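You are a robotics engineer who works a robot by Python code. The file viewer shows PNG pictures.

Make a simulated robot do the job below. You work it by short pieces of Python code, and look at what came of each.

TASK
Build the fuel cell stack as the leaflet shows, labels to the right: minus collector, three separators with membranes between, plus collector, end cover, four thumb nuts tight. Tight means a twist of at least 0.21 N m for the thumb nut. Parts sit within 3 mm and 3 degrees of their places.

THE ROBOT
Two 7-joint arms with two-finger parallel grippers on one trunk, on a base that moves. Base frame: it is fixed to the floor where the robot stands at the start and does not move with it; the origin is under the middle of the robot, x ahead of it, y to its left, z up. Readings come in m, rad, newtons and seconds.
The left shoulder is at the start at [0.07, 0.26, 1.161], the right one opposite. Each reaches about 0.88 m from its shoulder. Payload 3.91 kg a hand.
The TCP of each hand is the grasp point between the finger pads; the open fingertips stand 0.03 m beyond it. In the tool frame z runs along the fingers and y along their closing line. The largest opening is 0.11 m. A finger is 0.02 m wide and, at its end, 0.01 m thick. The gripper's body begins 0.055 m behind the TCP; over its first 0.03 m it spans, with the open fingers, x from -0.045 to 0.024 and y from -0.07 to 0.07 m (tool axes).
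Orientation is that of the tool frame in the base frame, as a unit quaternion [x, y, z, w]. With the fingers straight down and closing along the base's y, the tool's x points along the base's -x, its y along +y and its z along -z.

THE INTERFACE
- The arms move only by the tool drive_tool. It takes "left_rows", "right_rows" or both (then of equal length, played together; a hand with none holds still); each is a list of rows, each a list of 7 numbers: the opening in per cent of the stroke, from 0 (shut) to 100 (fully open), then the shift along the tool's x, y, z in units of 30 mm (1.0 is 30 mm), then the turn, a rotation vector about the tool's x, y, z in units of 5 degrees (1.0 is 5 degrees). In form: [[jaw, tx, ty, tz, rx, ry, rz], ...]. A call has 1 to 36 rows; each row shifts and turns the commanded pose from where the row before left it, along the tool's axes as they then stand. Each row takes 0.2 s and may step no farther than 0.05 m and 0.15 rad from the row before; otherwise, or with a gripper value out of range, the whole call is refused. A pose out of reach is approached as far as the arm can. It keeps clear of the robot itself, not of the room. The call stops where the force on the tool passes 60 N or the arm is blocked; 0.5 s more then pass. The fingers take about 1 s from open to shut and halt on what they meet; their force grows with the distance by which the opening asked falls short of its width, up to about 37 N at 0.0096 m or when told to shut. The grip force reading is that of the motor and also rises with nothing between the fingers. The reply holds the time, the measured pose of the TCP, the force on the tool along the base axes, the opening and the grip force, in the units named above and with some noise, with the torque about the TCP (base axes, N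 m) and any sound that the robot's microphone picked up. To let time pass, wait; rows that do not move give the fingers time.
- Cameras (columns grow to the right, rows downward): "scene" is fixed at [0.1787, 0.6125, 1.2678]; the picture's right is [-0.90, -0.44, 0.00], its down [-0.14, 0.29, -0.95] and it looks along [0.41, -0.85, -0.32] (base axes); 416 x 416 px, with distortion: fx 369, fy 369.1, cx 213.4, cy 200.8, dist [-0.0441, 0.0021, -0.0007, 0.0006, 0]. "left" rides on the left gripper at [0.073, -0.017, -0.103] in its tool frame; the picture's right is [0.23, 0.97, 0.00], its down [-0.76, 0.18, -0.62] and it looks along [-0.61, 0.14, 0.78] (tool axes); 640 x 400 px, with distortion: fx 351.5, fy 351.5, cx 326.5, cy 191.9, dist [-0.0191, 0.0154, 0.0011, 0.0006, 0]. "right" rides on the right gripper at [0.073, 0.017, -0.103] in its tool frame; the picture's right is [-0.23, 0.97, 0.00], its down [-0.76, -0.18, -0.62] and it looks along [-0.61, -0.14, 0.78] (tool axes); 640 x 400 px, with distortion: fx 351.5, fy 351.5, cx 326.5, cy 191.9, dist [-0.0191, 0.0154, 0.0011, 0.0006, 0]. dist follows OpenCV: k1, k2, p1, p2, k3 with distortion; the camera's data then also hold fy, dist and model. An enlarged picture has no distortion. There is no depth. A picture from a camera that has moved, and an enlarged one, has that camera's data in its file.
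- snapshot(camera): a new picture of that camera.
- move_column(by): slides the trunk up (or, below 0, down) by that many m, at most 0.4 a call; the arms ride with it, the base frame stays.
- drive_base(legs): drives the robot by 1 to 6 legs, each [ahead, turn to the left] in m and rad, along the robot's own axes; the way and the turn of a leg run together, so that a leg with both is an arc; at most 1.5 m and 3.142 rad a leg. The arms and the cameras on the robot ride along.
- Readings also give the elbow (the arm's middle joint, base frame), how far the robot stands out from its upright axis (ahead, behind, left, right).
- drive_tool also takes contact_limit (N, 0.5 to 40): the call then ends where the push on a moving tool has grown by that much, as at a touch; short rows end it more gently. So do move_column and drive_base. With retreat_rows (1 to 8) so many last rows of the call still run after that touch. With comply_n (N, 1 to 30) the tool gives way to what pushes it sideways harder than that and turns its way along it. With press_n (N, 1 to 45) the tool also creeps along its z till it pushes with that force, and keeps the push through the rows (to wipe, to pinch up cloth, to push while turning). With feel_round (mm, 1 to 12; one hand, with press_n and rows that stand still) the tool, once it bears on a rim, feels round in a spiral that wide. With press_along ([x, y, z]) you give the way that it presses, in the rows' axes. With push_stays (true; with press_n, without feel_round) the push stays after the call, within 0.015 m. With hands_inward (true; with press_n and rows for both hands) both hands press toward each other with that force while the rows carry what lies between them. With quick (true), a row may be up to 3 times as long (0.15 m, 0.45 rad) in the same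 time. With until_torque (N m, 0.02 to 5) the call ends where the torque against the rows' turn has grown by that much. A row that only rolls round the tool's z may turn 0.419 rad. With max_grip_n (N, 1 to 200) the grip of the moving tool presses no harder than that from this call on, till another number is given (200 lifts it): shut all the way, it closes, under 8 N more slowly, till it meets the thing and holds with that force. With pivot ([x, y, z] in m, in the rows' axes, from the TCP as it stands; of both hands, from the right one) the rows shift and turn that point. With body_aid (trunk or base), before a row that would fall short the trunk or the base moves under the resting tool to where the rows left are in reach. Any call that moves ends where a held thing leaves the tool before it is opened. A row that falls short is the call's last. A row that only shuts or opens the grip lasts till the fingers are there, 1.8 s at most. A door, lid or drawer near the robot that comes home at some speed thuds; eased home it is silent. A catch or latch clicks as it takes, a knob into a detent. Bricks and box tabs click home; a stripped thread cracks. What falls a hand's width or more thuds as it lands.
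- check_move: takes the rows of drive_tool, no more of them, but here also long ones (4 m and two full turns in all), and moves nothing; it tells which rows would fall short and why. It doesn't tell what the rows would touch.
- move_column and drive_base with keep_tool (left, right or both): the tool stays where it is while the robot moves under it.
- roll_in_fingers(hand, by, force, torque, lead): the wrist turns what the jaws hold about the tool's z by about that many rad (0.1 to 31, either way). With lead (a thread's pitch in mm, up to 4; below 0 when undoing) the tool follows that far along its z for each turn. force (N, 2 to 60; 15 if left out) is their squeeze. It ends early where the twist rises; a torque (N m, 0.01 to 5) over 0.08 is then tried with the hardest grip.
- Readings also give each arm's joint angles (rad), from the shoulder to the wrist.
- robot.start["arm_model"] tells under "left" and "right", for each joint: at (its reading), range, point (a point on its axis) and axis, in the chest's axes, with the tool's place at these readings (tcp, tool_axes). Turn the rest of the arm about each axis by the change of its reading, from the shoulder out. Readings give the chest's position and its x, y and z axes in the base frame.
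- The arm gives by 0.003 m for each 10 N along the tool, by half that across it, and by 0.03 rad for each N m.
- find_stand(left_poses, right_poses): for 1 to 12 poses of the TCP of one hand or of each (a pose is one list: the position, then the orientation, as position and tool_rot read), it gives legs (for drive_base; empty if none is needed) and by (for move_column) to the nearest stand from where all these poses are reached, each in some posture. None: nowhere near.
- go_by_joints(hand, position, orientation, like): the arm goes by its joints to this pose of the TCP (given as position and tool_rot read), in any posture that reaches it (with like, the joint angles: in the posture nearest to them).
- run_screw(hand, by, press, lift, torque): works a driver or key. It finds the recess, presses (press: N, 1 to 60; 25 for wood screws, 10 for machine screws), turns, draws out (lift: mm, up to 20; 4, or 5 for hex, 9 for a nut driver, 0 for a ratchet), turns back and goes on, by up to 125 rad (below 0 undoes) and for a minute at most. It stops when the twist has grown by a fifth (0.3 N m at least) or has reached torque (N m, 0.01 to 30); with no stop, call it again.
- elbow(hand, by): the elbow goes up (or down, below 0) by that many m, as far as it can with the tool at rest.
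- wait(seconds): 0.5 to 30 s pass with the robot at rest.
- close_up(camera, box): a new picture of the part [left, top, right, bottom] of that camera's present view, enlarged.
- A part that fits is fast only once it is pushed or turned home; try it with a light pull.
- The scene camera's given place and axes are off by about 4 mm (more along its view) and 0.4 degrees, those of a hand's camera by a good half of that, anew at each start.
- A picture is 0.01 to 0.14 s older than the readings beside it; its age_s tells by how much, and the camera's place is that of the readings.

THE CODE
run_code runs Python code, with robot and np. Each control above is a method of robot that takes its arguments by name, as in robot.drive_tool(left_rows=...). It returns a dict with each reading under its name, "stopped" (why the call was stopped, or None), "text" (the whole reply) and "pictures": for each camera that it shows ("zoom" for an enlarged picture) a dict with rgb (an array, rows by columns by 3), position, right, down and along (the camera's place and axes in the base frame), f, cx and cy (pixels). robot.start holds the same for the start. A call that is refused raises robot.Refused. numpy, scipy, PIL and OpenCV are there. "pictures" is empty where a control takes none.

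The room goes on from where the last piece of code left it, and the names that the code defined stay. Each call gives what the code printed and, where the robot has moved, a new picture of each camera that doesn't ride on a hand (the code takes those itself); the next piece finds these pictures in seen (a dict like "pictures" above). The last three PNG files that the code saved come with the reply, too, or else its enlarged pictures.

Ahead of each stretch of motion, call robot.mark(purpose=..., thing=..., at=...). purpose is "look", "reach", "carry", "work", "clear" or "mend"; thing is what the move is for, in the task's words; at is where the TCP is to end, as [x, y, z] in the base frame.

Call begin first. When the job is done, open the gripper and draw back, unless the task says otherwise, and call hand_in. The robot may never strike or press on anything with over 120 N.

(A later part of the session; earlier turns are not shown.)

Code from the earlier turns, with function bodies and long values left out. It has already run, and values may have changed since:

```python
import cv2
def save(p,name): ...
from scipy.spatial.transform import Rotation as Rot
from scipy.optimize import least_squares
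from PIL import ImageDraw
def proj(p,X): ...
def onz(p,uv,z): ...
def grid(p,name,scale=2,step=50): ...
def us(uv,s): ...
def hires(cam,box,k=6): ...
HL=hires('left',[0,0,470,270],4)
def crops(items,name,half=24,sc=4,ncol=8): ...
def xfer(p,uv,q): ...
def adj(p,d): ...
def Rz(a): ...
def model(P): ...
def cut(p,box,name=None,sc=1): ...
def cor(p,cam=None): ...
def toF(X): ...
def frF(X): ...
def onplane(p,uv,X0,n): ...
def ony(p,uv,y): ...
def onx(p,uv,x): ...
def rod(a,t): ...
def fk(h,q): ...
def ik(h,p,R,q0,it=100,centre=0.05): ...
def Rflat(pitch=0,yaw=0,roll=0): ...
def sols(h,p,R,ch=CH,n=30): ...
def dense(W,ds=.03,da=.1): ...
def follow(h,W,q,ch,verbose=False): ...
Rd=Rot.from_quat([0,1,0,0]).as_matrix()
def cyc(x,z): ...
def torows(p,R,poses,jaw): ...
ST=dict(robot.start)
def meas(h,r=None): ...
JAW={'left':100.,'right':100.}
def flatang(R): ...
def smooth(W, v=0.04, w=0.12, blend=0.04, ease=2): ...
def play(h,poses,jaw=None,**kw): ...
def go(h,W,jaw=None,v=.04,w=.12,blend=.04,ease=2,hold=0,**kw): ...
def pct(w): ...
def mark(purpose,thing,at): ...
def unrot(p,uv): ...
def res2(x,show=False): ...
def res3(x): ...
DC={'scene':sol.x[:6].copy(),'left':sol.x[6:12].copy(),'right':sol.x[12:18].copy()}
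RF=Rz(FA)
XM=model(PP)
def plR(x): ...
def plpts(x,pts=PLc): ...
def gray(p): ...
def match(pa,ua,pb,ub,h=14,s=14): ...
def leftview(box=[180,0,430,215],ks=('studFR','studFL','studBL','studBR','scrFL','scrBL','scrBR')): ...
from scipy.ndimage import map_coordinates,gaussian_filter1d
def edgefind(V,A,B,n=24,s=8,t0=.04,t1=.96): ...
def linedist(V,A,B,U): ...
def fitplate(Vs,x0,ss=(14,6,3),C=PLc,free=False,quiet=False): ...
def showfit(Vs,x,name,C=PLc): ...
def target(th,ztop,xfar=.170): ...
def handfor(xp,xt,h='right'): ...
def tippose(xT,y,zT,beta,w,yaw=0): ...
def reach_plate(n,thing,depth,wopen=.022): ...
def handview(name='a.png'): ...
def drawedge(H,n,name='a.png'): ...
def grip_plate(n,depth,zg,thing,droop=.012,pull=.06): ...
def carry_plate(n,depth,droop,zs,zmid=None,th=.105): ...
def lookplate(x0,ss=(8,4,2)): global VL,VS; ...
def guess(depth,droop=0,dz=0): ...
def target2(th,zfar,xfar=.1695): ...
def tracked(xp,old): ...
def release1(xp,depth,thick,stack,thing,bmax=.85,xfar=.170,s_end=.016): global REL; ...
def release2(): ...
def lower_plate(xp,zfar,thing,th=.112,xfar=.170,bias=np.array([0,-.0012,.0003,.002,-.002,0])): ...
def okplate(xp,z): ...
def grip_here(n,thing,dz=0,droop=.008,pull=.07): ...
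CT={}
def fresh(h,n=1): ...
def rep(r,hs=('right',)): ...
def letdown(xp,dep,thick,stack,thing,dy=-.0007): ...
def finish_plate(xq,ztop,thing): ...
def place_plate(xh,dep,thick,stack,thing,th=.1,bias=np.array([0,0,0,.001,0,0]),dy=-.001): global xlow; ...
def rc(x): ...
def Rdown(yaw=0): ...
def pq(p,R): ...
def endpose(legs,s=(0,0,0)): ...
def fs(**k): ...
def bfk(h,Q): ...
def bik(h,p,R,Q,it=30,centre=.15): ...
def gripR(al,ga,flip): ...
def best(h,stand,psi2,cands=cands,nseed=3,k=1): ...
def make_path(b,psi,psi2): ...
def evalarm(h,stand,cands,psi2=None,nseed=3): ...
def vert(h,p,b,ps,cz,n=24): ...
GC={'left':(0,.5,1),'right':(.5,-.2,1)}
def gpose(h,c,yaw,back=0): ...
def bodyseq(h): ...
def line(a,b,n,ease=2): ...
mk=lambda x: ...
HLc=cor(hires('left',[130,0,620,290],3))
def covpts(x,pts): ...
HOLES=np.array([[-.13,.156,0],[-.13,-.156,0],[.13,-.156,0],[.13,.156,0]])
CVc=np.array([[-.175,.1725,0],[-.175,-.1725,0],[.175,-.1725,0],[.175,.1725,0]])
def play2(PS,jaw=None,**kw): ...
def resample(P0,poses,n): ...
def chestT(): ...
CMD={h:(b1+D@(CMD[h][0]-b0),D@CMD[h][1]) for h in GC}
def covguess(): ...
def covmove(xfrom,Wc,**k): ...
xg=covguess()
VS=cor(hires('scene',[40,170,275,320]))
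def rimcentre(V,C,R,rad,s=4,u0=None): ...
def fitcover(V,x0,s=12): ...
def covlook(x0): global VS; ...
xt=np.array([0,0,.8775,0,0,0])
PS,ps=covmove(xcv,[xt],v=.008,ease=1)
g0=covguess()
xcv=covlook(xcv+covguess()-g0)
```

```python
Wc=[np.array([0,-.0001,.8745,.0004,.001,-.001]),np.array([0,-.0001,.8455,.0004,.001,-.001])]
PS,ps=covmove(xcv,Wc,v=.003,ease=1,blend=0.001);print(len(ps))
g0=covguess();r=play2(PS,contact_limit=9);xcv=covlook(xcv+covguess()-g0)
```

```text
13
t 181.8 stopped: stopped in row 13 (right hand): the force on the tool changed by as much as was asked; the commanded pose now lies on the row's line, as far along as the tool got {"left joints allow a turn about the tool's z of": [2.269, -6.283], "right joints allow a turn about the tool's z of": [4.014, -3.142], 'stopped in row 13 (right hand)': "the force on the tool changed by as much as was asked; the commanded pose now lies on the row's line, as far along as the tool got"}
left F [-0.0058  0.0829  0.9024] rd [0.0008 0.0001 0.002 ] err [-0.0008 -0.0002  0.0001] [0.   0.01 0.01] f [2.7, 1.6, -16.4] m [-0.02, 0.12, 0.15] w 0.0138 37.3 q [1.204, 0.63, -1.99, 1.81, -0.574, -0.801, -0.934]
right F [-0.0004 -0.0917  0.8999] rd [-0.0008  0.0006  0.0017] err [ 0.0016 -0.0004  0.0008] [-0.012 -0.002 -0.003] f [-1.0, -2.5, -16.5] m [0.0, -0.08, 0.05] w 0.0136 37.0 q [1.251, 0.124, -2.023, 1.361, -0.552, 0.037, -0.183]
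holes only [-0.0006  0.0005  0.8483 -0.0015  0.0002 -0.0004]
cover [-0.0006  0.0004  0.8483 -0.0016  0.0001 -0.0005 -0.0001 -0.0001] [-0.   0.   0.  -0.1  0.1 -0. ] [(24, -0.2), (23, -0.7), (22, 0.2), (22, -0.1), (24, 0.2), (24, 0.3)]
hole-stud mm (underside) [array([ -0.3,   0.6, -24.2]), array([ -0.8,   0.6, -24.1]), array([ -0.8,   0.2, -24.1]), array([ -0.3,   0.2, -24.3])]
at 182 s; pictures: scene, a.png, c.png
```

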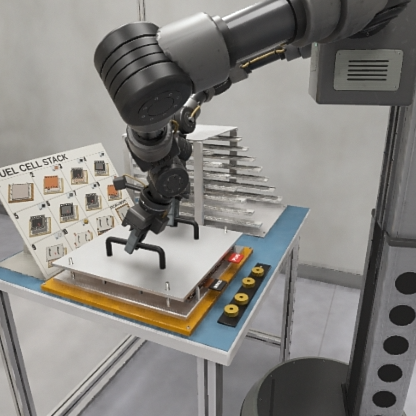

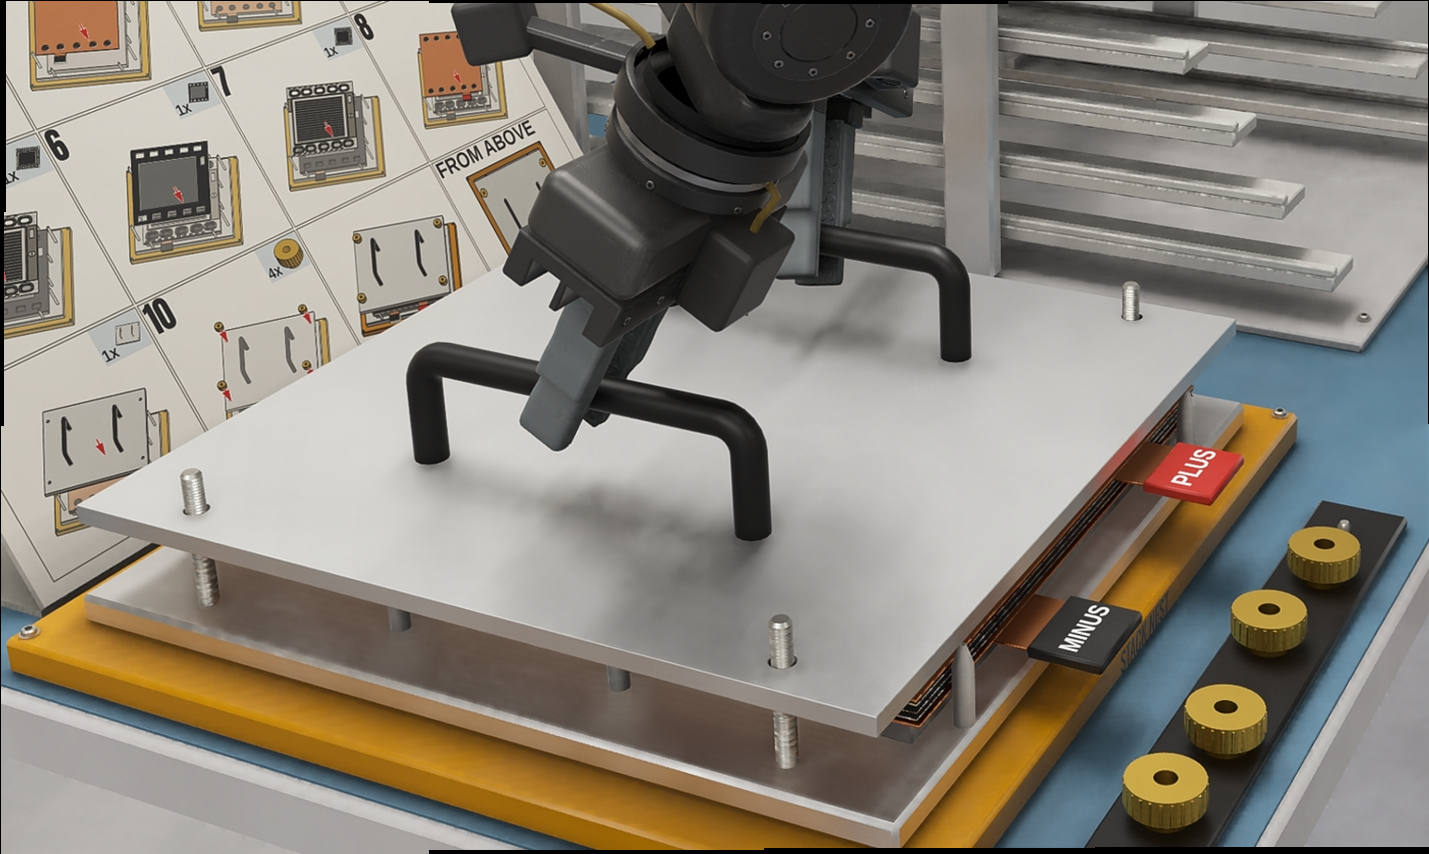

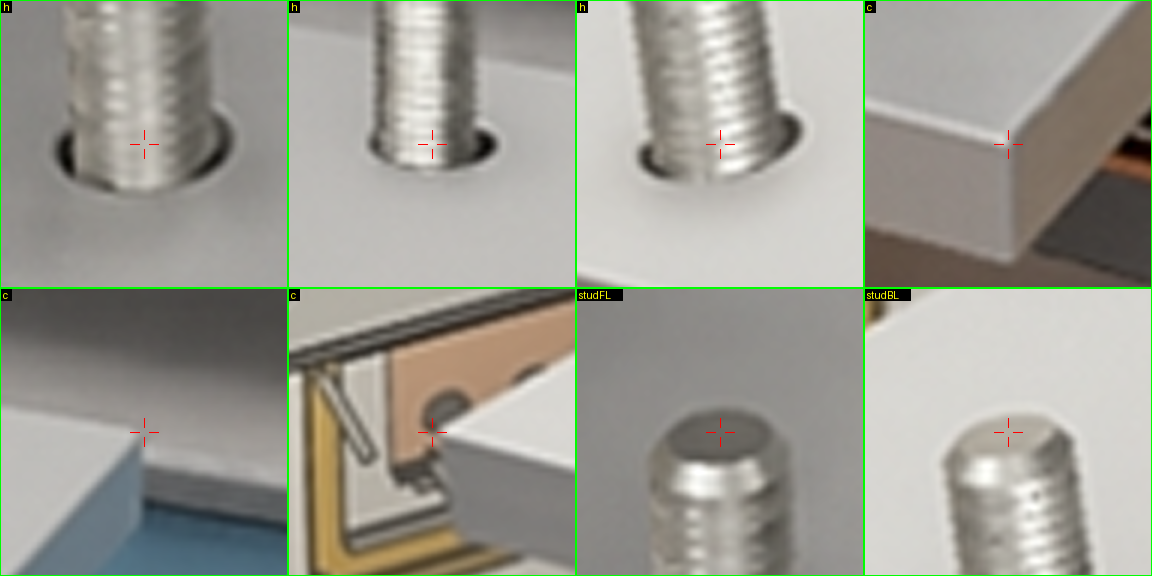

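```python
mark('clear','end cover',meas('right')[0]+[0,-.03,.06])
PS={h:[(CMD[h][0]-[0,0,d],CMD[h][1]) for d in(.0015,.003,.003)] for h in GC};r=play2(PS,{h:[0,0,pct(.04)] for h in GC})
CMD={h:meas(h) for h in GC};CH=np.array(ST['chest position']);b1,a1=chestT()
for k in('nut1','nut2','nut3','nut4','studFL','studBL','studFR','studBR'):
    print(k,[(h,round(m,2),q.round(1)) for h in GC for m,q in [vert(h,XM[k]+[0,0,.02],CH[:2],a1,CH[2])] if m>0])
def yawof(R): return Rot.from_matrix(RF.T@R@Rd.T).as_euler('ZYX')
print({h:yawof(meas(h)[1]) for h in GC})
```

```text
t 183.2 stopped: None {"left joints allow a turn about the tool's z of": [2.269, -6.283], "right joints allow a turn about the tool's z of": [4.014, -3.142]}
left F [-0.0101  0.0809  0.9005] rd [0.0019 0.0003 0.0012] err [-0.0043 -0.0022  0.001 ] [ 0.005 -0.008 -0.007] f [0.2, -0.1, -0.6] m [-0.03, 0.02, 0.0] w 0.0396 0.1 q [1.194, 0.628, -1.995, 1.803, -0.546, -0.806, -0.962]
right F [-0.0021 -0.0909  0.8987] rd [-0.001   0.0009  0.001 ] err [-0.0017  0.0007  0.0018] [ 0.006 -0.    -0.001] f [-0.1, -0.7, -0.5] m [-0.02, 0.01, 0.02] w 0.0398 0.0 q [1.241, 0.12, -2.023, 1.347, -0.546, 0.042, -0.192]
nut1 [('left', np.float64(0.49), array([ 0.8,  0.8, -1.7,  2. , -1. , -0.8, -0.6]))]
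nut2 [('left', np.float64(0.44), array([ 0.8,  0.7, -1.9,  2. , -1. , -0.8, -2. ]))]
nut3 [('left', np.float64(0.38), array([-0.3,  0.1, -0.4,  2. , -0.1, -1.6,  0.5])), ('right', np.float64(0.08), array([ 0.2, -0.3, -1.1,  1.2, -0.2, -1.6, -0.2]))]
nut4 [('left', np.float64(0.36), array([-0.2,  0.2, -0.7,  2. ,  0. , -1.6,  0.7])), ('right', np.float64(0.23), array([ 0.1, -0.2, -1.2,  1.4,  0. , -1.6, -0.4]))]
studFL [('left', np.float64(0.39), array([ 1.1,  0.8, -1.8,  1.8, -1.1, -0.4, -2.2]))]
studBL [('left', np.float64(0.49), array([ 0.9,  0.1, -0.1,  0.5, -0.6, -1.3,  0.6]))]
studFR [('left', np.float64(0.26), array([ 1.2, -0. , -2. ,  1.7, -1.2, -0.4,  0.2])), ('right', np.float64(0.26), array([ 1.2, -0.1, -2. ,  1.6, -1.2, -0.4, -1.4]))]
studBR [('left', np.float64(0.03), array([ 0.9, -0.4, -0.4,  0.3, -0.4, -1.3, -2.2])), ('right', np.float64(0.27), array([ 0.9, -0.1, -0.5,  0.5, -1.1, -1.2, -0.1]))]
{'left': array([ 3.12  ,  0.5096, -0.023 ]), 'right': array([-3.0604, -0.16  , -0.5171])}
at 183 s; pictures: scene
```

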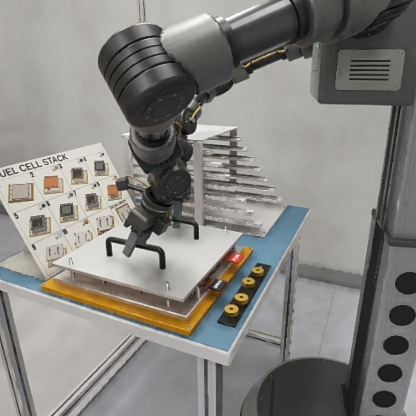

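```python
ZG=.8215;ZH=.850
YN={'nut1':np.radians(250),'nut2':np.radians(240),'nut3':np.radians(240),'nut4':np.radians(145)}
def above(k,z): return np.array([XM[k][0],XM[k][1],z])
def offhandle(h,k):
    p,R=CMD[h];p1=p+[0,0,.02]-R[:,2]*.035;Rn=Rdown(YN[k]);Rm=R@Rot.from_rotvec(Rot.from_matrix(R.T@Rn).as_rotvec()*.9).as_matrix()
    return [CMD[h],(p1,R),(above(k,.935),Rm),(above(k,ZH),Rn)]
PS={h:smooth(offhandle(h,k),v=.033,w=.13,blend=[.015,.05]) for h,k in(('left','nut1'),('right','nut4'))};n=max(len(v) for v in PS.values());PS={h:resample(CMD[h],PS[h],n) for h in GC}
ex={'left':[(above('nut1',ZG),Rdown(YN['nut1'])),(above('nut1',.93),Rdown(YN['nut1'])),(above('studFL',.93),Rdown(YN['nut1'])),(above('studFL',.883),Rdown(YN['nut1']))],
'right':[(above('nut4',ZG),Rdown(YN['nut4'])),(above('nut4',.93),Rdown(YN['nut4'])),(above('studBR',.95),Rdown(np.radians(200))),(above('studBR',.883),Rdown(np.radians(200)))]}
print(n,robot.check_move(left_rows=torows(*CMD['left'],PS['left']+ex['left'],36),right_rows=torows(*CMD['right'],PS['right']+ex['right'],36))['text'])
B=Rz(a1)
for h in GC:
    q=np.array(ST[h+'_joint angles'])
    seq=PS[h][2::3]+dense([PS[h][-1]]+ex[h],.1,.5)
    for p,R in seq:
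        q,e,Ps,m=ik(h,B.T@(p-CH),B.T@R,q,15,.05);print(h,toF(p).round(3),q.round(2),round(e,3),'elb',toF(B@Ps[3]+CH).round(2),'j5',toF(B@Ps[4]+CH).round(2))
```

```text
16 right hand would fall short: row 13, 14, 15, 16, 17, 18 (row 13: the arm would meet the robot's body; short by 0.017 m and 0.035 rad; another posture of the arm reaches the last pose; with body_aid the robot looks for a place from which the rows are in reach)
left [-0.035  0.081  0.95 ] [ 1.25  0.68 -1.91  1.99 -0.81 -0.86 -0.73] 0.0 elb [-0.21  0.31  1.28] j5 [-0.11  0.12  1.18]
left [-0.104  0.089  0.945] [ 1.23  0.67 -1.91  2.13 -1.15 -0.87 -0.05] 0.0 elb [-0.21  0.3   1.27] j5 [-0.14  0.09  1.19]
left [-0.173  0.097  0.94 ] [ 1.21  0.68 -1.96  2.24 -1.28 -0.81  0.48] 0.0 elb [-0.21  0.31  1.27] j5 [-0.17  0.09  1.19]
left [-0.238  0.104  0.929] [ 1.16  0.77 -1.98  2.31 -1.24 -0.75  0.77] 0.0 elb [-0.24  0.33  1.26] j5 [-0.2   0.11  1.18]
left [-0.25   0.105  0.861] [ 0.96  0.81 -1.92  2.08 -1.02 -0.75  0.55] 0.0 elb [-0.28  0.33  1.22] j5 [-0.21  0.14  1.11]
left [-0.25   0.105  0.821] [ 0.86  0.8  -1.89  1.95 -0.9  -0.74  0.4 ] 0.0 elb [-0.3   0.32  1.2 ] j5 [-0.21  0.14  1.07]
left [-0.25   0.105  0.876] [ 0.96  0.83 -1.86  2.13 -1.1  -0.73  0.62] 0.0 elb [-0.29  0.33  1.22] j5 [-0.21  0.13  1.12]
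left [-0.25   0.105  0.93 ] [ 1.09  0.83 -1.87  2.31 -1.28 -0.68  0.86] 0.0 elb [-0.27  0.34  1.25] j5 [-0.2   0.12  1.18]
left [-0.19   0.131  0.93 ] [ 1.15  0.85 -1.82  2.13 -1.22 -0.53  0.66] 0.0 elb [-0.26  0.34  1.27] j5 [-0.16  0.15  1.19]
left [-0.13   0.156  0.93 ] [ 1.2   0.82 -1.78  1.92 -1.19 -0.4   0.48] 0.0 elb [-0.25  0.34  1.28] j5 [-0.11  0.18  1.19]
left [-0.13   0.156  0.883] [ 1.11  0.79 -1.8   1.8  -1.08 -0.43  0.37] 0.0 elb [-0.25  0.33  1.26] j5 [-0.11  0.18  1.14]
right [-0.003 -0.105  0.944] [ 1.31  0.19 -1.96  1.51 -0.63 -0.01 -0.12] 0.0 elb [ 0.03 -0.44  1.28] j5 [ 0.04 -0.23  1.17]
right [-0.083 -0.095  0.944] [ 1.28  0.08 -1.92  1.7  -0.84 -0.31  0.3 ] 0.0 elb [ 0.02 -0.4   1.27] j5 [-0.03 -0.19  1.19]
right [-0.168 -0.082  0.94 ] [ 1.23 -0.15 -1.92  1.75 -1.12 -0.46  0.83] 0.0 elb [-0.02 -0.32  1.26] j5 [-0.13 -0.12  1.2 ]
right [-0.241 -0.072  0.923] [ 1.14 -0.38 -1.96  1.64 -1.32 -0.45  1.23] 0.0 elb [-0.07 -0.25  1.24] j5 [-0.21 -0.07  1.18]
right [-0.252 -0.07   0.86 ] [ 0.99 -0.4  -2.03  1.41 -1.27 -0.49  1.12] 0.005 elb [-0.1  -0.25  1.19] j5 [-0.22 -0.06  1.12]
right [-0.252 -0.07   0.821] [ 0.9  -0.4  -2.06  1.27 -1.2  -0.53  0.98] 0.0 elb [-0.12 -0.25  1.17] j5 [-0.22 -0.06  1.08]
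right [-0.252 -0.07   0.876] [ 0.97 -0.4  -1.96  1.43 -1.36 -0.52  1.14] 0.0 elb [-0.11 -0.25  1.19] j5 [-0.22 -0.05  1.13]
right [-0.252 -0.07   0.93 ] [ 1.08 -0.4  -1.89  1.59 -1.47 -0.44  1.32] 0.011 elb [-0.09 -0.24  1.22] j5 [-0.22 -0.05  1.19]
right [-0.156 -0.092  0.935] [ 1.22 -0.25 -1.89  1.58 -1.35 -0.34  0.87] 0.0 elb [-0.04 -0.28  1.26] j5 [-0.13 -0.08  1.2 ]
right [-0.061 -0.113  0.94 ] [ 1.32 -0.12 -1.91  1.48 -1.24 -0.22  0.39] 0.0 elb [-0.   -0.32  1.29] j5 [-0.04 -0.11  1.21]
right [ 0.035 -0.135  0.945] [ 1.39 -0.06 -1.97  1.26 -1.15 -0.06 -0.11] 0.0 elb [ 0.01 -0.35  1.31] j5 [ 0.04 -0.13  1.21]
right [ 0.13  -0.156  0.95 ] [ 1.42 -0.1  -2.09  0.89 -1.08  0.18 -0.63] 0.0 elb [ 0.01 -0.33  1.32] j5 [ 0.12 -0.15  1.22]
right [ 0.13  -0.156  0.883] [ 1.26 -0.2  -2.17  0.58 -1.01  0.25 -0.76] 0.0 elb [-0.02 -0.3   1.26] j5 [ 0.11 -0.15  1.15]
at 183 s; pictures: scene
```

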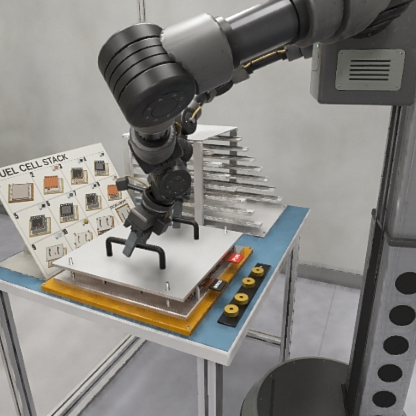

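```python
YN.update(nut1=np.radians(250),nut2=np.radians(235),nut3=np.radians(240),nut4=np.radians(215))
p,R=CMD['right'];Rp=Rz(-.5)@R
Wr=[CMD['right'],(p+[0,0,.02]-R[:,2]*.035,R),(frF([-.12,-.19,1.04]),Rz(-.25)@R),(frF([-.15,-.33,1.12]),Rp)]
Wl=offhandle('left','nut1');Wl[-1]=(above('nut1',.875),Wl[-1][1])
PS={'left':smooth(Wl,v=.033,w=.13,blend=[.015,.04]),'right':smooth(Wr,v=.033,blend=[.015,.05])};n=max(len(v) for v in PS.values());PS={h:resample(CMD[h],PS[h],n) for h in GC}
print(n,robot.check_move(left_rows=torows(*CMD['left'],PS['left'],36),right_rows=torows(*CMD['right'],PS['right'],36))['text'])
q=np.array(ST['right_joint angles'])
for p,R in PS['right'][2::2]+[PS['right'][-1]]:
    q,e,Ps,m=ik('right',B.T@(p-CH),B.T@R,q,15,.05);print(toF(p).round(3),q.round(2),round(e,3),'elb',toF(B@Ps[3]+CH).round(2),'j6',toF(B@Ps[5]+CH).round(2),'cam',toF(p+R@[.08,.017,-.11]).round(2))
A2=.02;D=Rz(a1-A2);tf=lambda p,R:(b1+D@(p-b1),D@R)
for nk,sk in(('nut1','studFL'),('nut4','studBR'),('nut2','studBL'),('nut3','studFR')):
    Rn=Rdown(YN[nk]);seq=[PS['left'][3],PS['left'][-1]]+[tf(above(k,z),Rn) for k,z in((nk,.9),(nk,ZG),(nk,.93),(sk,.955),(sk,.882))]
    print(nk,sk,robot.check_move(left_rows=torows(*CMD['left'],seq,36),right_rows=torows(*CMD['right'],[PS['right'][3]]+[PS['right'][-1]]*6,36))['text'])
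```

```text
15 right hand would fall short: row 11, 12, 13, 14, 15 (row 11: joint 4 at its end (1 is at the shoulder); short by 0.005 m and 0.0 rad; the last pose is in reach with the trunk moved by -0.35 m; with body_aid the robot looks for a place from which the rows are in reach)
[-0.003 -0.111  0.95 ] [ 1.32  0.22 -1.95  1.54 -0.63 -0.02 -0.12] 0.0 elb [ 0.03 -0.45  1.28] j6 [ 0.03 -0.2   1.11] cam [ 0.09 -0.17  1.02]
[-0.043 -0.139  0.984] [ 1.33  0.32 -1.9   1.83 -0.68 -0.21  0.04] 0.0 elb [ 0.03 -0.49  1.29] j6 [-0.02 -0.23  1.15] cam [ 0.05 -0.21  1.06]
[-0.086 -0.168  1.015] [ 1.35  0.39 -1.87  2.09 -0.76 -0.4   0.26] 0.0 elb [ 0.03 -0.51  1.3 ] j6 [-0.07 -0.26  1.18] cam [-0.   -0.25  1.09]
[-0.118 -0.205  1.046] [ 1.38  0.44 -1.86  2.33 -0.84 -0.55  0.5 ] 0.0 elb [ 0.03 -0.53  1.32] j6 [-0.11 -0.3   1.21] cam [-0.04 -0.29  1.12]
[-0.134 -0.254  1.076] [ 1.46  0.53 -1.88  2.51 -0.91 -0.64  0.72] 0.011 elb [ 0.03 -0.56  1.34] j6 [-0.13 -0.35  1.24] cam [-0.06 -0.35  1.15]
[-0.145 -0.305  1.105] [ 1.59  0.66 -1.96  2.51 -0.91 -0.68  0.86] 0.108 elb [ 0.02 -0.61  1.38] j6 [-0.1  -0.38  1.25] cam [-0.08 -0.4   1.18]
[-0.15 -0.33  1.12] [ 1.69  0.76 -2.03  2.51 -0.88 -0.67  0.87] 0.153 elb [ 0.   -0.65  1.41] j6 [-0.08 -0.41  1.27] cam [-0.09 -0.43  1.19]
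[-0.15 -0.33  1.12] [ 1.72  0.76 -2.08  2.51 -0.84 -0.68  0.85] 0.152 elb [ 0.   -0.65  1.42] j6 [-0.09 -0.41  1.27] cam [-0.09 -0.43  1.19]
nut1 studFL right hand would fall short: row 2, 3, 4, 5, 6, 7 (row 2: joint 4 at its end (1 is at the shoulder); short by 0.079 m and 0.122 rad; the last pose is in reach with the trunk moved by -0.35 m; with body_aid the robot looks for a place from which the rows are in reach)
nut4 studBR right hand would fall short: row 2, 3, 4, 5, 6, 7 (row 2: joint 4 at its end (1 is at the shoulder); short by 0.079 m and 0.122 rad; the last pose is in reach with the trunk moved by -0.35 m; with body_aid the robot looks for a place from which the rows are in reach)
nut2 studBL right hand would fall short: row 2, 3, 4, 5, 6, 7 (row 2: joint 4 at its end (1 is at the shoulder); short by 0.079 m and 0.122 rad; the last pose is in reach with the trunk moved by -0.35 m; with body_aid the robot looks for a place from which the rows are in reach)
nut3 studFR right hand would fall short: row 2, 3, 4, 5, 6, 7 (row 2: joint 4 at its end (1 is at the shoulder); short by 0.079 m and 0.122 rad; the last pose is in reach with the trunk moved by -0.35 m; with body_aid the robot looks for a place from which the rows are in reach)
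at 183 s; pictures: scene
```

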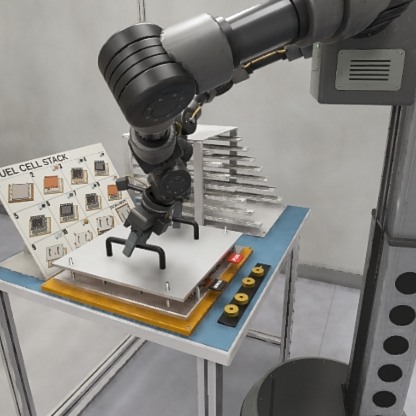

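```python
p,R=CMD['right']
Wr=[CMD['right'],(p+[0,0,.02]-R[:,2]*.035,R),(frF([.03,-.15,1.11]),R),(frF([.09,-.28,1.19]),Rz(-.25)@R)]
PS={'left':smooth(Wl,v=.033,w=.13,blend=[.015,.04]),'right':smooth(Wr,v=.033,blend=[.015,.05])};n=max(len(v) for v in PS.values());PS={h:resample(CMD[h],PS[h],n) for h in GC}
T=[robot.check_move(left_rows=torows(*CMD['left'],PS['left'],36),right_rows=torows(*CMD['right'],PS['right'],36))['text']]
for nk,sk in(('nut1','studFL'),('nut4','studBR'),('nut2','studBL'),('nut3','studFR')):
    Rn=Rdown(YN[nk]);seq=[PS['left'][3],PS['left'][-1]]+[tf(above(k,z),Rn) for k,z in((nk,.9),(nk,ZG),(nk,.93),(sk,.955),(sk,.882))]
    T.append(robot.check_move(left_rows=torows(*CMD['left'],seq,36),right_rows=torows(*CMD['right'],[PS['right'][3]]+[PS['right'][-1]]*6,36))['text'])
print(n,T)
if all(t.startswith('every') for t in T):
    mark('reach','first thumb nut',above('nut1',ZG))
    r=play2(PS,{'left':pct(.044),'right':JAW['right']})
    r=rep(robot.drive_base(legs=[[0.,float(A2-a1)]],keep_tool='left'),('left','right'));CMD={h:meas(h) for h in GC};print(chestT(),yawof(meas('left')[1]))
    save(robot.snapshot(camera='left')['pictures']['left'],'a.png');save(robot.snapshot(camera='right')['pictures']['right'],'b.png')
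```

```text
15 ['every row is in reach', 'every row is in reach', 'every row is in reach', 'every row is in reach', 'every row is in reach']
t 186.7 stopped: None {"left joints allow a turn about the tool's z of": [3.665, -2.269], "right joints allow a turn about the tool's z of": [2.967, -3.316]}
left F [-0.249   0.1041  0.8759] rd [ 0.0017  0.0013 -0.0006] err [ 0.0011 -0.001   0.0009] [0.    0.004 0.001] f [0.7, 0.2, 0.1] m [-0.03, 0.02, 0.01] w 0.0439 0.0 q [1.045, 0.792, -1.993, 2.129, -1.026, -0.719, 0.646]
right F [ 0.0894 -0.2828  1.189 ] rd [-0.0003  0.0005 -0.0006] err [-0.0005 -0.0029 -0.001 ] [ 0.01  -0.003  0.   ] f [0.2, 0.0, 0.2] m [-0.04, 0.0, 0.0] w 0.0398 0.1 q [1.805, 0.733, -1.841, 1.909, -0.864, 0.257, 0.124]
t 189.9 stopped: None {}
left F [-0.2466  0.1025  0.8762] rd [0.0008 0.0003 0.0005] err [ 0.0035 -0.0025  0.0012] [-0.004  0.    -0.006] f [0.4, -0.3, 0.2] m [0.01, 0.0, 0.0] w 0.0439 0.0 q [0.909, 1.045, -2.03, 2.234, -0.792, -0.85, 0.567]
right F [ 0.0637 -0.4088  1.1889] rd [0.     0.0001 0.0002] err [-0.0217 -0.1296 -0.0011] [ 0.008 -0.003 -0.236] f [-0.5, 0.0, -1.1] m [0.0, 0.02, 0.02] w 0.0398 0.1 q [1.796, 0.731, -1.833, 1.906, -0.873, 0.255, 0.122]
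(array([ 0.2403, -0.3356,  0.    ]), np.float64(0.01740172395335235)) [-1.9262 -0.0036  0.0007]
at 190 s; pictures: scene, a.png, b.png
```

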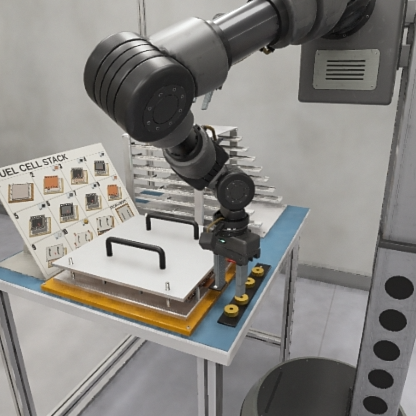

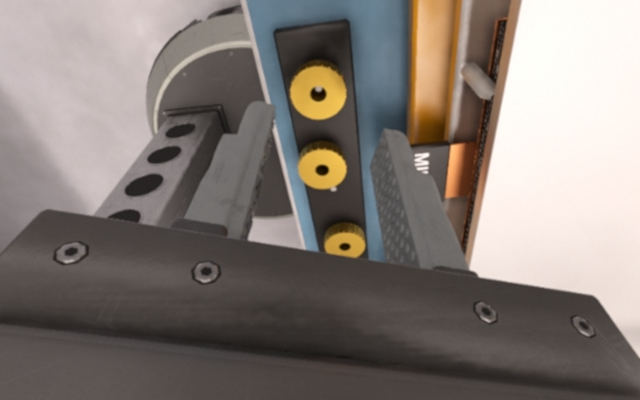

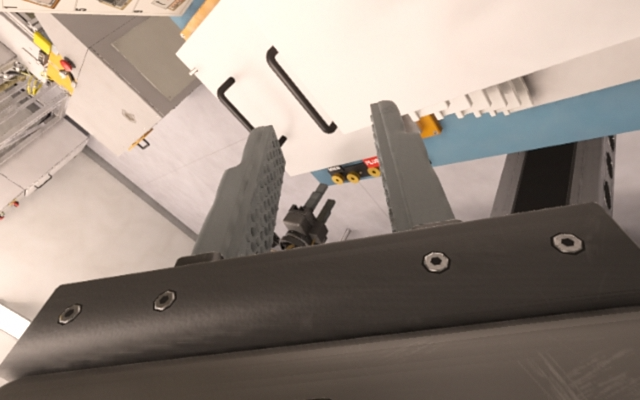

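```python
HN=hires('left',[230,40,430,270],4);save(HN,'a.png')
FO=[(HL,.1099,1,-1,(771,354)),(HL,.1099,-1,-1,(773,524)),(HL,.1099,1,1,(1843,586)),(HL,.1099,-1,1,(1767,726)),(HLc,.0498,1,-1,(421,316)),(HLc,.0498,1,1,(793,396)),(HLc,.0498,-1,1,(749,505))]
crops([('%d'%i,H,u) for i,(H,w,a,b,u) in enumerate(FO)],'b.png',half=24,sc=5,ncol=4)
def toolcam(H,d):
    q=dict(H);q['position']=CT['left'][0];q['right'],q['down'],q['along']=CT['left'][1].T;return adj(q,d)
def rf(x):
    return np.r_[np.concatenate([proj(toolcam(H,x[:6]),[a*x[6],b*(w/2+x[7]),x[8]])[0]-u for H,w,a,b,u in FO])/1.5,(x[:6]-DC['left'])/np.array([.0015]*3+[.0015]*3),(x[8]-.03)/.002]
s=least_squares(rf,np.r_[DC['left'],.01,.001,.03],x_scale=1e-3);print(DC['left'],s.x,(s.fun[:14]*1.5).round(1))
```

```text
[ 0.0005  0.0009  0.0004 -0.0016 -0.0012 -0.0003] [ 0.0002  0.0001  0.0007 -0.0019 -0.0013  0.002   0.0095  0.0011  0.0287] [ 0.1  0.2 -0.8  1.7 -0.7 -0.7  0.7 -2.2  0.4 -0.1 -0.2  0.1  0.8  0.8]
at 190 s; pictures: a.png, b.png
```

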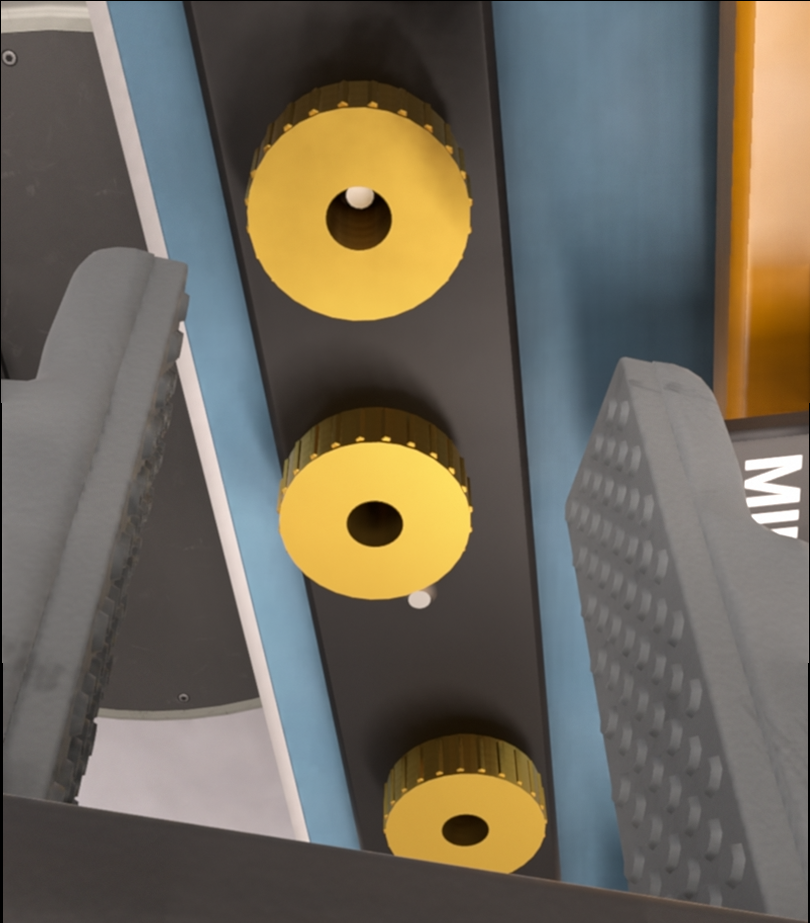

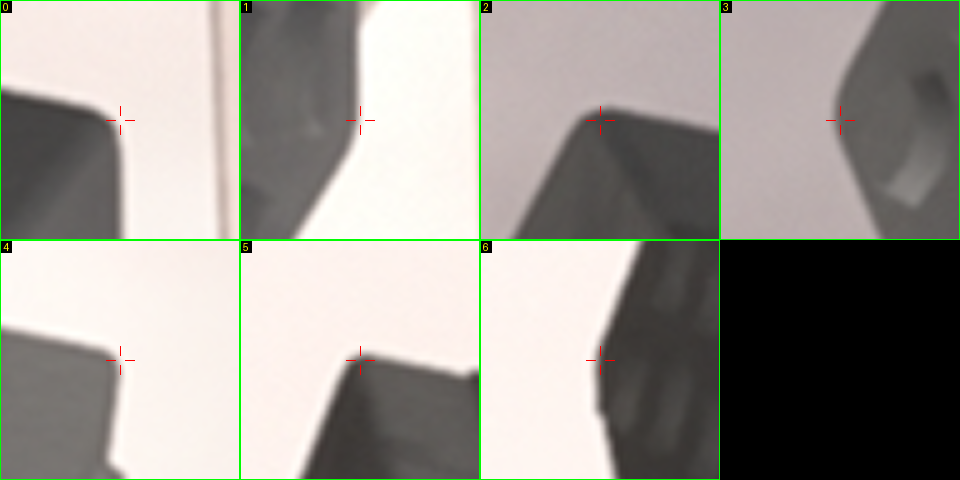

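```python
DC['left']=s.x[:6].copy();hn=cor(HN)
def nutcentre(V,X0,R=np.eye(3),s=25):
    u=proj(V,X0)[0];g=gray(V);g=cv2.blur(g,(15,15));u0,v0=int(u[0])-s,int(u[1])-s;sub=g[max(v0,0):v0+2*s,max(u0,0):u0+2*s];j,i=np.unravel_index(sub.argmin(),sub.shape)
    return rimcentre(V,X0,R,.0044,s)
NUT={}
for k in('nut1','nut2','nut3'):
    u=nutcentre(hn,XM[k],s=18);NUT[k]=onz(hn,u,.8024);print(k,u,toF(NUT[k]),toF(XM[k]))
Rn=Rdown(YN['nut1']);T=np.array([*NUT['nut1'][:2],ZG])
r=go('left',[(T+[0,0,.025],Rn),(T,Rn)],v=.018,ease=1,blend=.01)
def intool(X,h='left'): p,R=meas(h);return R.T@(X-p)
def seenut(k):
    global hn
    hn=cor(hires('left',[240,70,400,170],4));u=nutcentre(hn,NUT.get(k,XM[k]));X=onz(hn,u,.8024);print(k,toF(X),'in tool',intool(X));im=grid(hn,'a.png',1.5);d=ImageDraw.Draw(im);v=(u+.5)*1.5;d.ellipse([v[0]-2,v[1]-2,v[0]+2,v[1]+2],fill=(255,0,0));im.save('a.png');return X
X1=seenut('nut1');grid(hires('scene',[200,260,269,329]),'b.png',2)
```

```text
nut1 [358.3979 218.5435] [-0.2506  0.1031  0.8024] [-0.25    0.1051  0.8024]
nut2 [374.3434 523.7458] [-0.255   0.0545  0.8024] [-0.2544  0.0567  0.8024]
nut3 [464.8562 830.0474] [-0.2476 -0.0153  0.8024] [-0.2472 -0.013   0.8024]
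t 191.3 stopped: None {"left joints allow a turn about the tool's z of": [3.491, -2.618]}
left F [-0.2515  0.1025  0.8216] rd [0.0004 0.0015 0.0003] err [-0.0008 -0.0006  0.0001] [-0.002  0.    -0.   ] f [0.4, -0.1, 0.3] m [0.01, 0.01, 0.0] w 0.0439 0.1 q [0.775, 1.002, -2.011, 2.061, -0.59, -0.826, 0.377]
nut1 [-0.2513  0.1027  0.8024] in tool [0.0003 0.0001 0.0192]
at 191 s; pictures: scene, a.png, b.png
```

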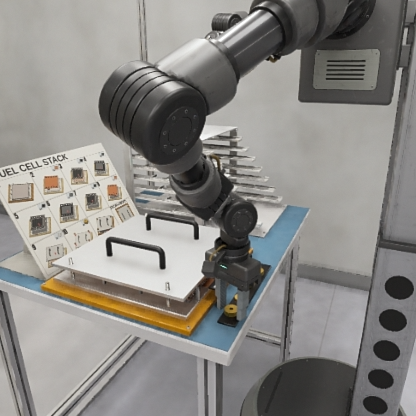

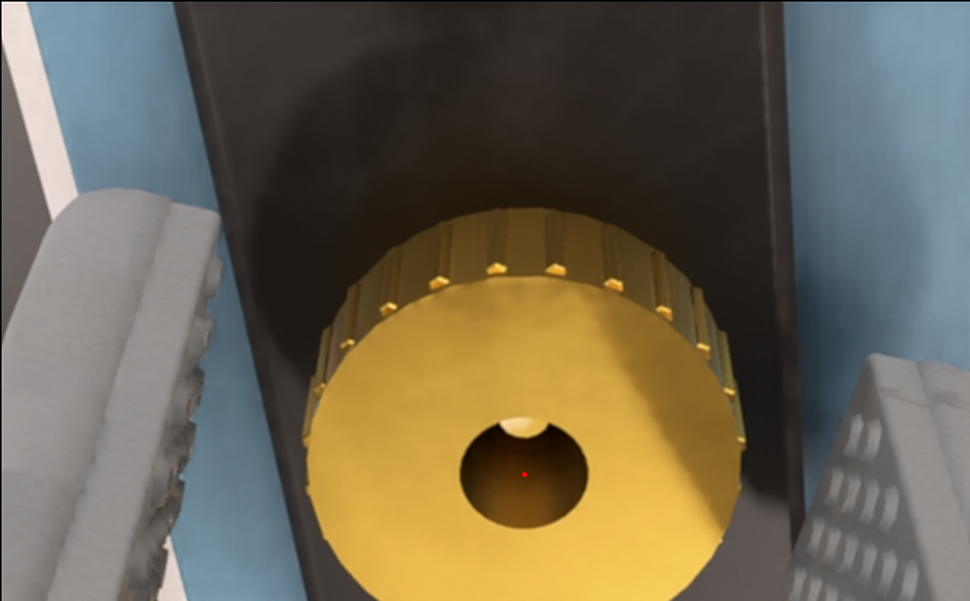

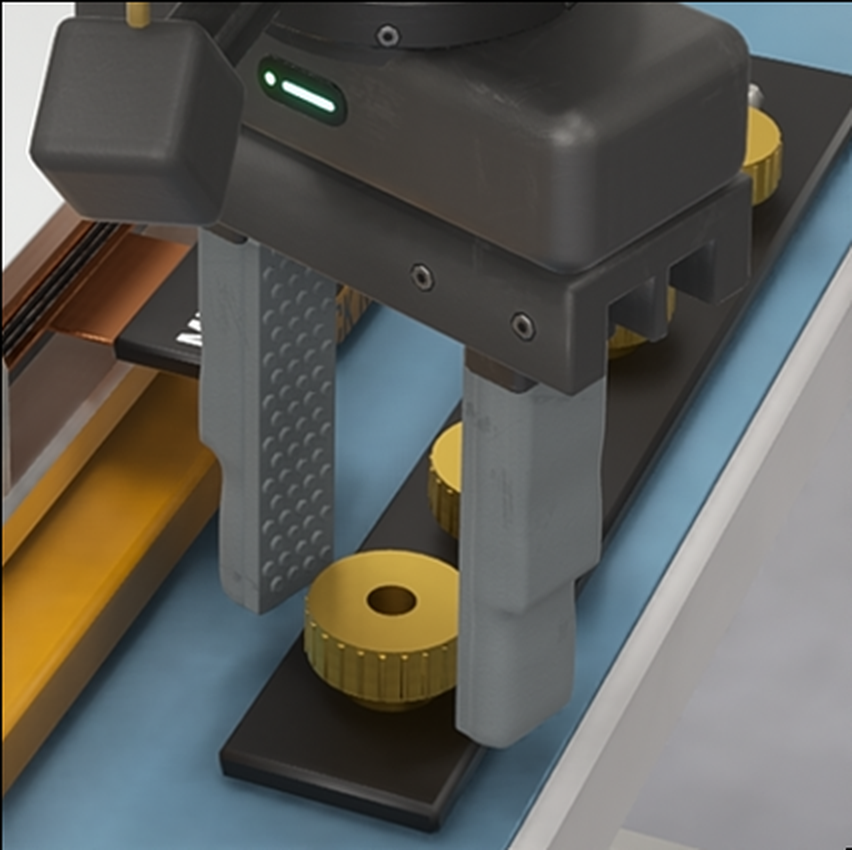

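```python
Hs=cor(hires('scene',[200,260,269,329]));p,R=meas('left')
print((proj(Hs,[p+R@[.0095,.02305,.0287],p+R@[.0095,-.02305,.0287]])+.5)*2,(proj(Hs,[X1,XM['nut1']])+.5)*2)
r=play('left',[CMD['left']],[0])
def carry_nut(sk,thing,off=np.zeros(3),yaw=None,zc=.915):
    CMD['left']=meas('left');p,R=CMD['left'];Rn=Rdown(yawof(R)[0]);R2=Rn if yaw is None else Rdown(yaw);T=above(sk,.8645+.0355+.010)+off;mark('carry',thing,T-[0,0,.012])
    W=[(np.array([p[0],p[1],zc]),Rn),(np.array([T[0],T[1],max(zc,.925)]),R2),(T,R2)]
    poses=smooth([CMD['left']]+W,v=.03,blend=[.04,.025]);t=robot.check_move(left_rows=torows(*CMD['left'],poses,0))['text'];assert t.startswith('every'),t
    return play('left',poses+[poses[-1]])
if .026<ST['left_width']<.032:
    r=carry_nut('studFL','first thumb nut',RF@[-.001,-.002,0])
    hn=cor(hires('left',[240,50,400,190],4));grid(hn,'a.png',1.5);Hs=cor(hires('scene',[135,235,204,304]));grid(Hs,'b.png',2);print(yawof(meas('left')[1]))
```

```text
[[269.7352 608.5262]
 [470.3827 723.3244]] [[403.6455 594.08  ]
 [391.6318 600.223 ]]
t 192.0 stopped: None {'left_mean force': [0.01, -0.17, 0.25], 'right_mean force': [-0.09, -0.07, -0.03], "left joints allow a turn about the tool's z of": [3.491, -2.618]}
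left F [-0.2514  0.1026  0.8213] rd [0.0004 0.0015 0.0005] err [-0.0007 -0.0005 -0.0002] [-0.002  0.     0.   ] f [0.5, 0.5, 0.0] m [-0.03, 0.02, -0.02] w 0.0273 36.8 q [0.775, 1.002, -2.011, 2.059, -0.59, -0.826, 0.375]
t 194.4 stopped: None {"left joints allow a turn about the tool's z of": [3.491, -2.443]}
left F [-0.1283  0.1541  0.9096] rd [0.0004 0.0007 0.0008] err [ 0.0027  0.0002 -0.0004] [ 0.004 -0.001  0.   ] f [0.2, 0.0, -1.0] m [0.04, 0.0, -0.01] w 0.0273 37.1 q [1.164, 1.098, -1.948, 2.049, -0.963, -0.487, 0.503]
[-1.9197  0.0039 -0.0001]
at 194 s; pictures: scene, a.png, b.png
```

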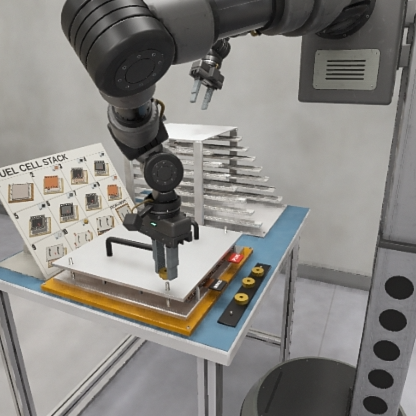

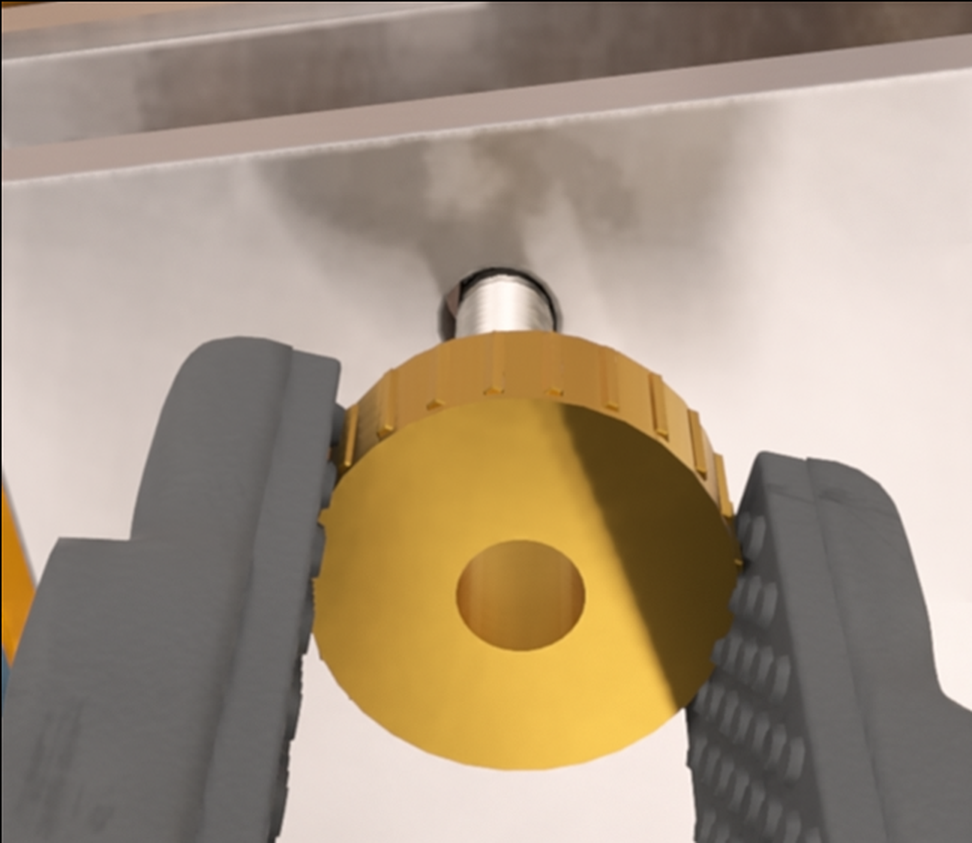

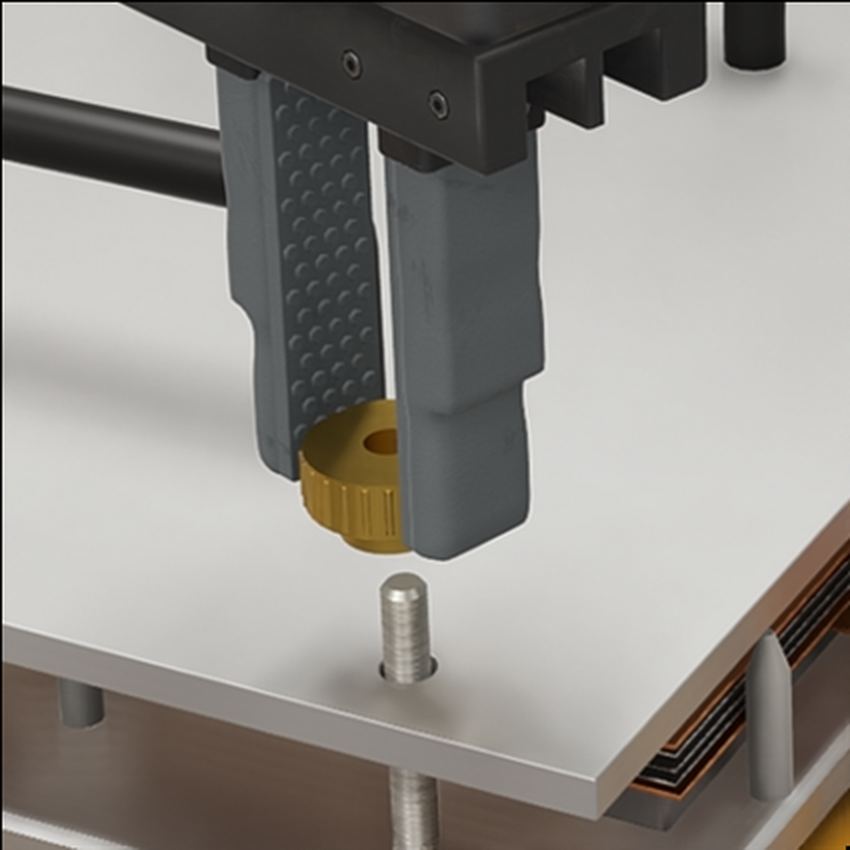

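```python
SI={'studFL':0,'studFR':1,'studBR':2,'studBL':3};XCV=xcv.copy()
def circ(V,C,rad,R=np.eye(3),n=60):
    th=np.linspace(0,2*np.pi,n,endpoint=False);return proj(V,C+(np.c_[np.cos(th),np.sin(th),0*th]*rad)@R.T)
def studfind(sk,zn,off=np.zeros(3),s=16):
    p,R=meas('left');un=rimcentre(hn,p+R@[0,0,zn],R,.0044,14);Xn=onplane(hn,un,p+R[:,2]*zn,R[:,2])
    Hc=plpts(XCV,HOLES)[SI[sk]];C=Hc+off;uc=proj(hn,C)[0];E=circ(hn,C,.005)-uc;T=np.roll(E,-1,0)-np.roll(E,1,0);N=np.c_[T[:,1],-T[:,0]];N/=np.linalg.norm(N,axis=1)[:,None];N*=np.sign((N*E).sum(1))[:,None]
    m=E[:,1]<3;E,N=E[m],N[m];g=cv2.GaussianBlur(gray(hn),(0,0),.8);f=lambda Q:map_coordinates(g,[Q[:,1],Q[:,0]],order=1)
    D=[np.array([a,b]) for a in np.arange(-s,s+.1,.5) for b in np.arange(-s,s+.1,.5)];d=D[int(np.argmax([np.sqrt(np.clip(f(E+uc+d+1.5*N)-f(E+uc+d-1.5*N),0,None)).sum() for d in D]))]
    Xh=onz(hn,uc+d,Hc[2]);Xs=Xh+(XM[sk]-Hc)
    im=grid(hn,'a.png',2);dr=ImageDraw.Draw(im)
    for Q,c in((circ(hn,Xh,.005,n=30),(255,0,0)),(circ(hn,Xn,.0044,R,30),(0,255,0)),(circ(hn,Xn,.0145,R),(0,255,0)),(circ(hn,np.array([Xs[0],Xs[1],.852]),.004,n=24),(0,120,255))):
        for u in (Q+.5)*2: dr.ellipse([u[0]-1,u[1]-1,u[0]+1,u[1]+1],fill=c)
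    im.save('a.png');Xb=Xn+R[:,2]*.0165
    print('nut in tool',intool(Xn),'stud (hand frame) - model',toF(Xs)-toF(XM[sk]),'stud - nut bottom',toF(Xs)-toF(Xb));return Xs,Xb
Xs,Xb=studfind('studFL',.019,RF@[-.0013,-.0022,0])
print('scene nut',toF(onz(Hs,us((386,441),2),meas('left')[0][2]-.019)),toF(XM['studFL']))
```

```text
nut in tool [ 0.0003 -0.0002  0.019 ] stud (hand frame) - model [ 0.0002 -0.0016  0.    ] stud - nut bottom [-0.0015 -0.0001 -0.0097]
scene nut [-0.1281  0.1562  0.8906] [-0.13    0.156   0.8645]
at 194 s; pictures: a.png
```

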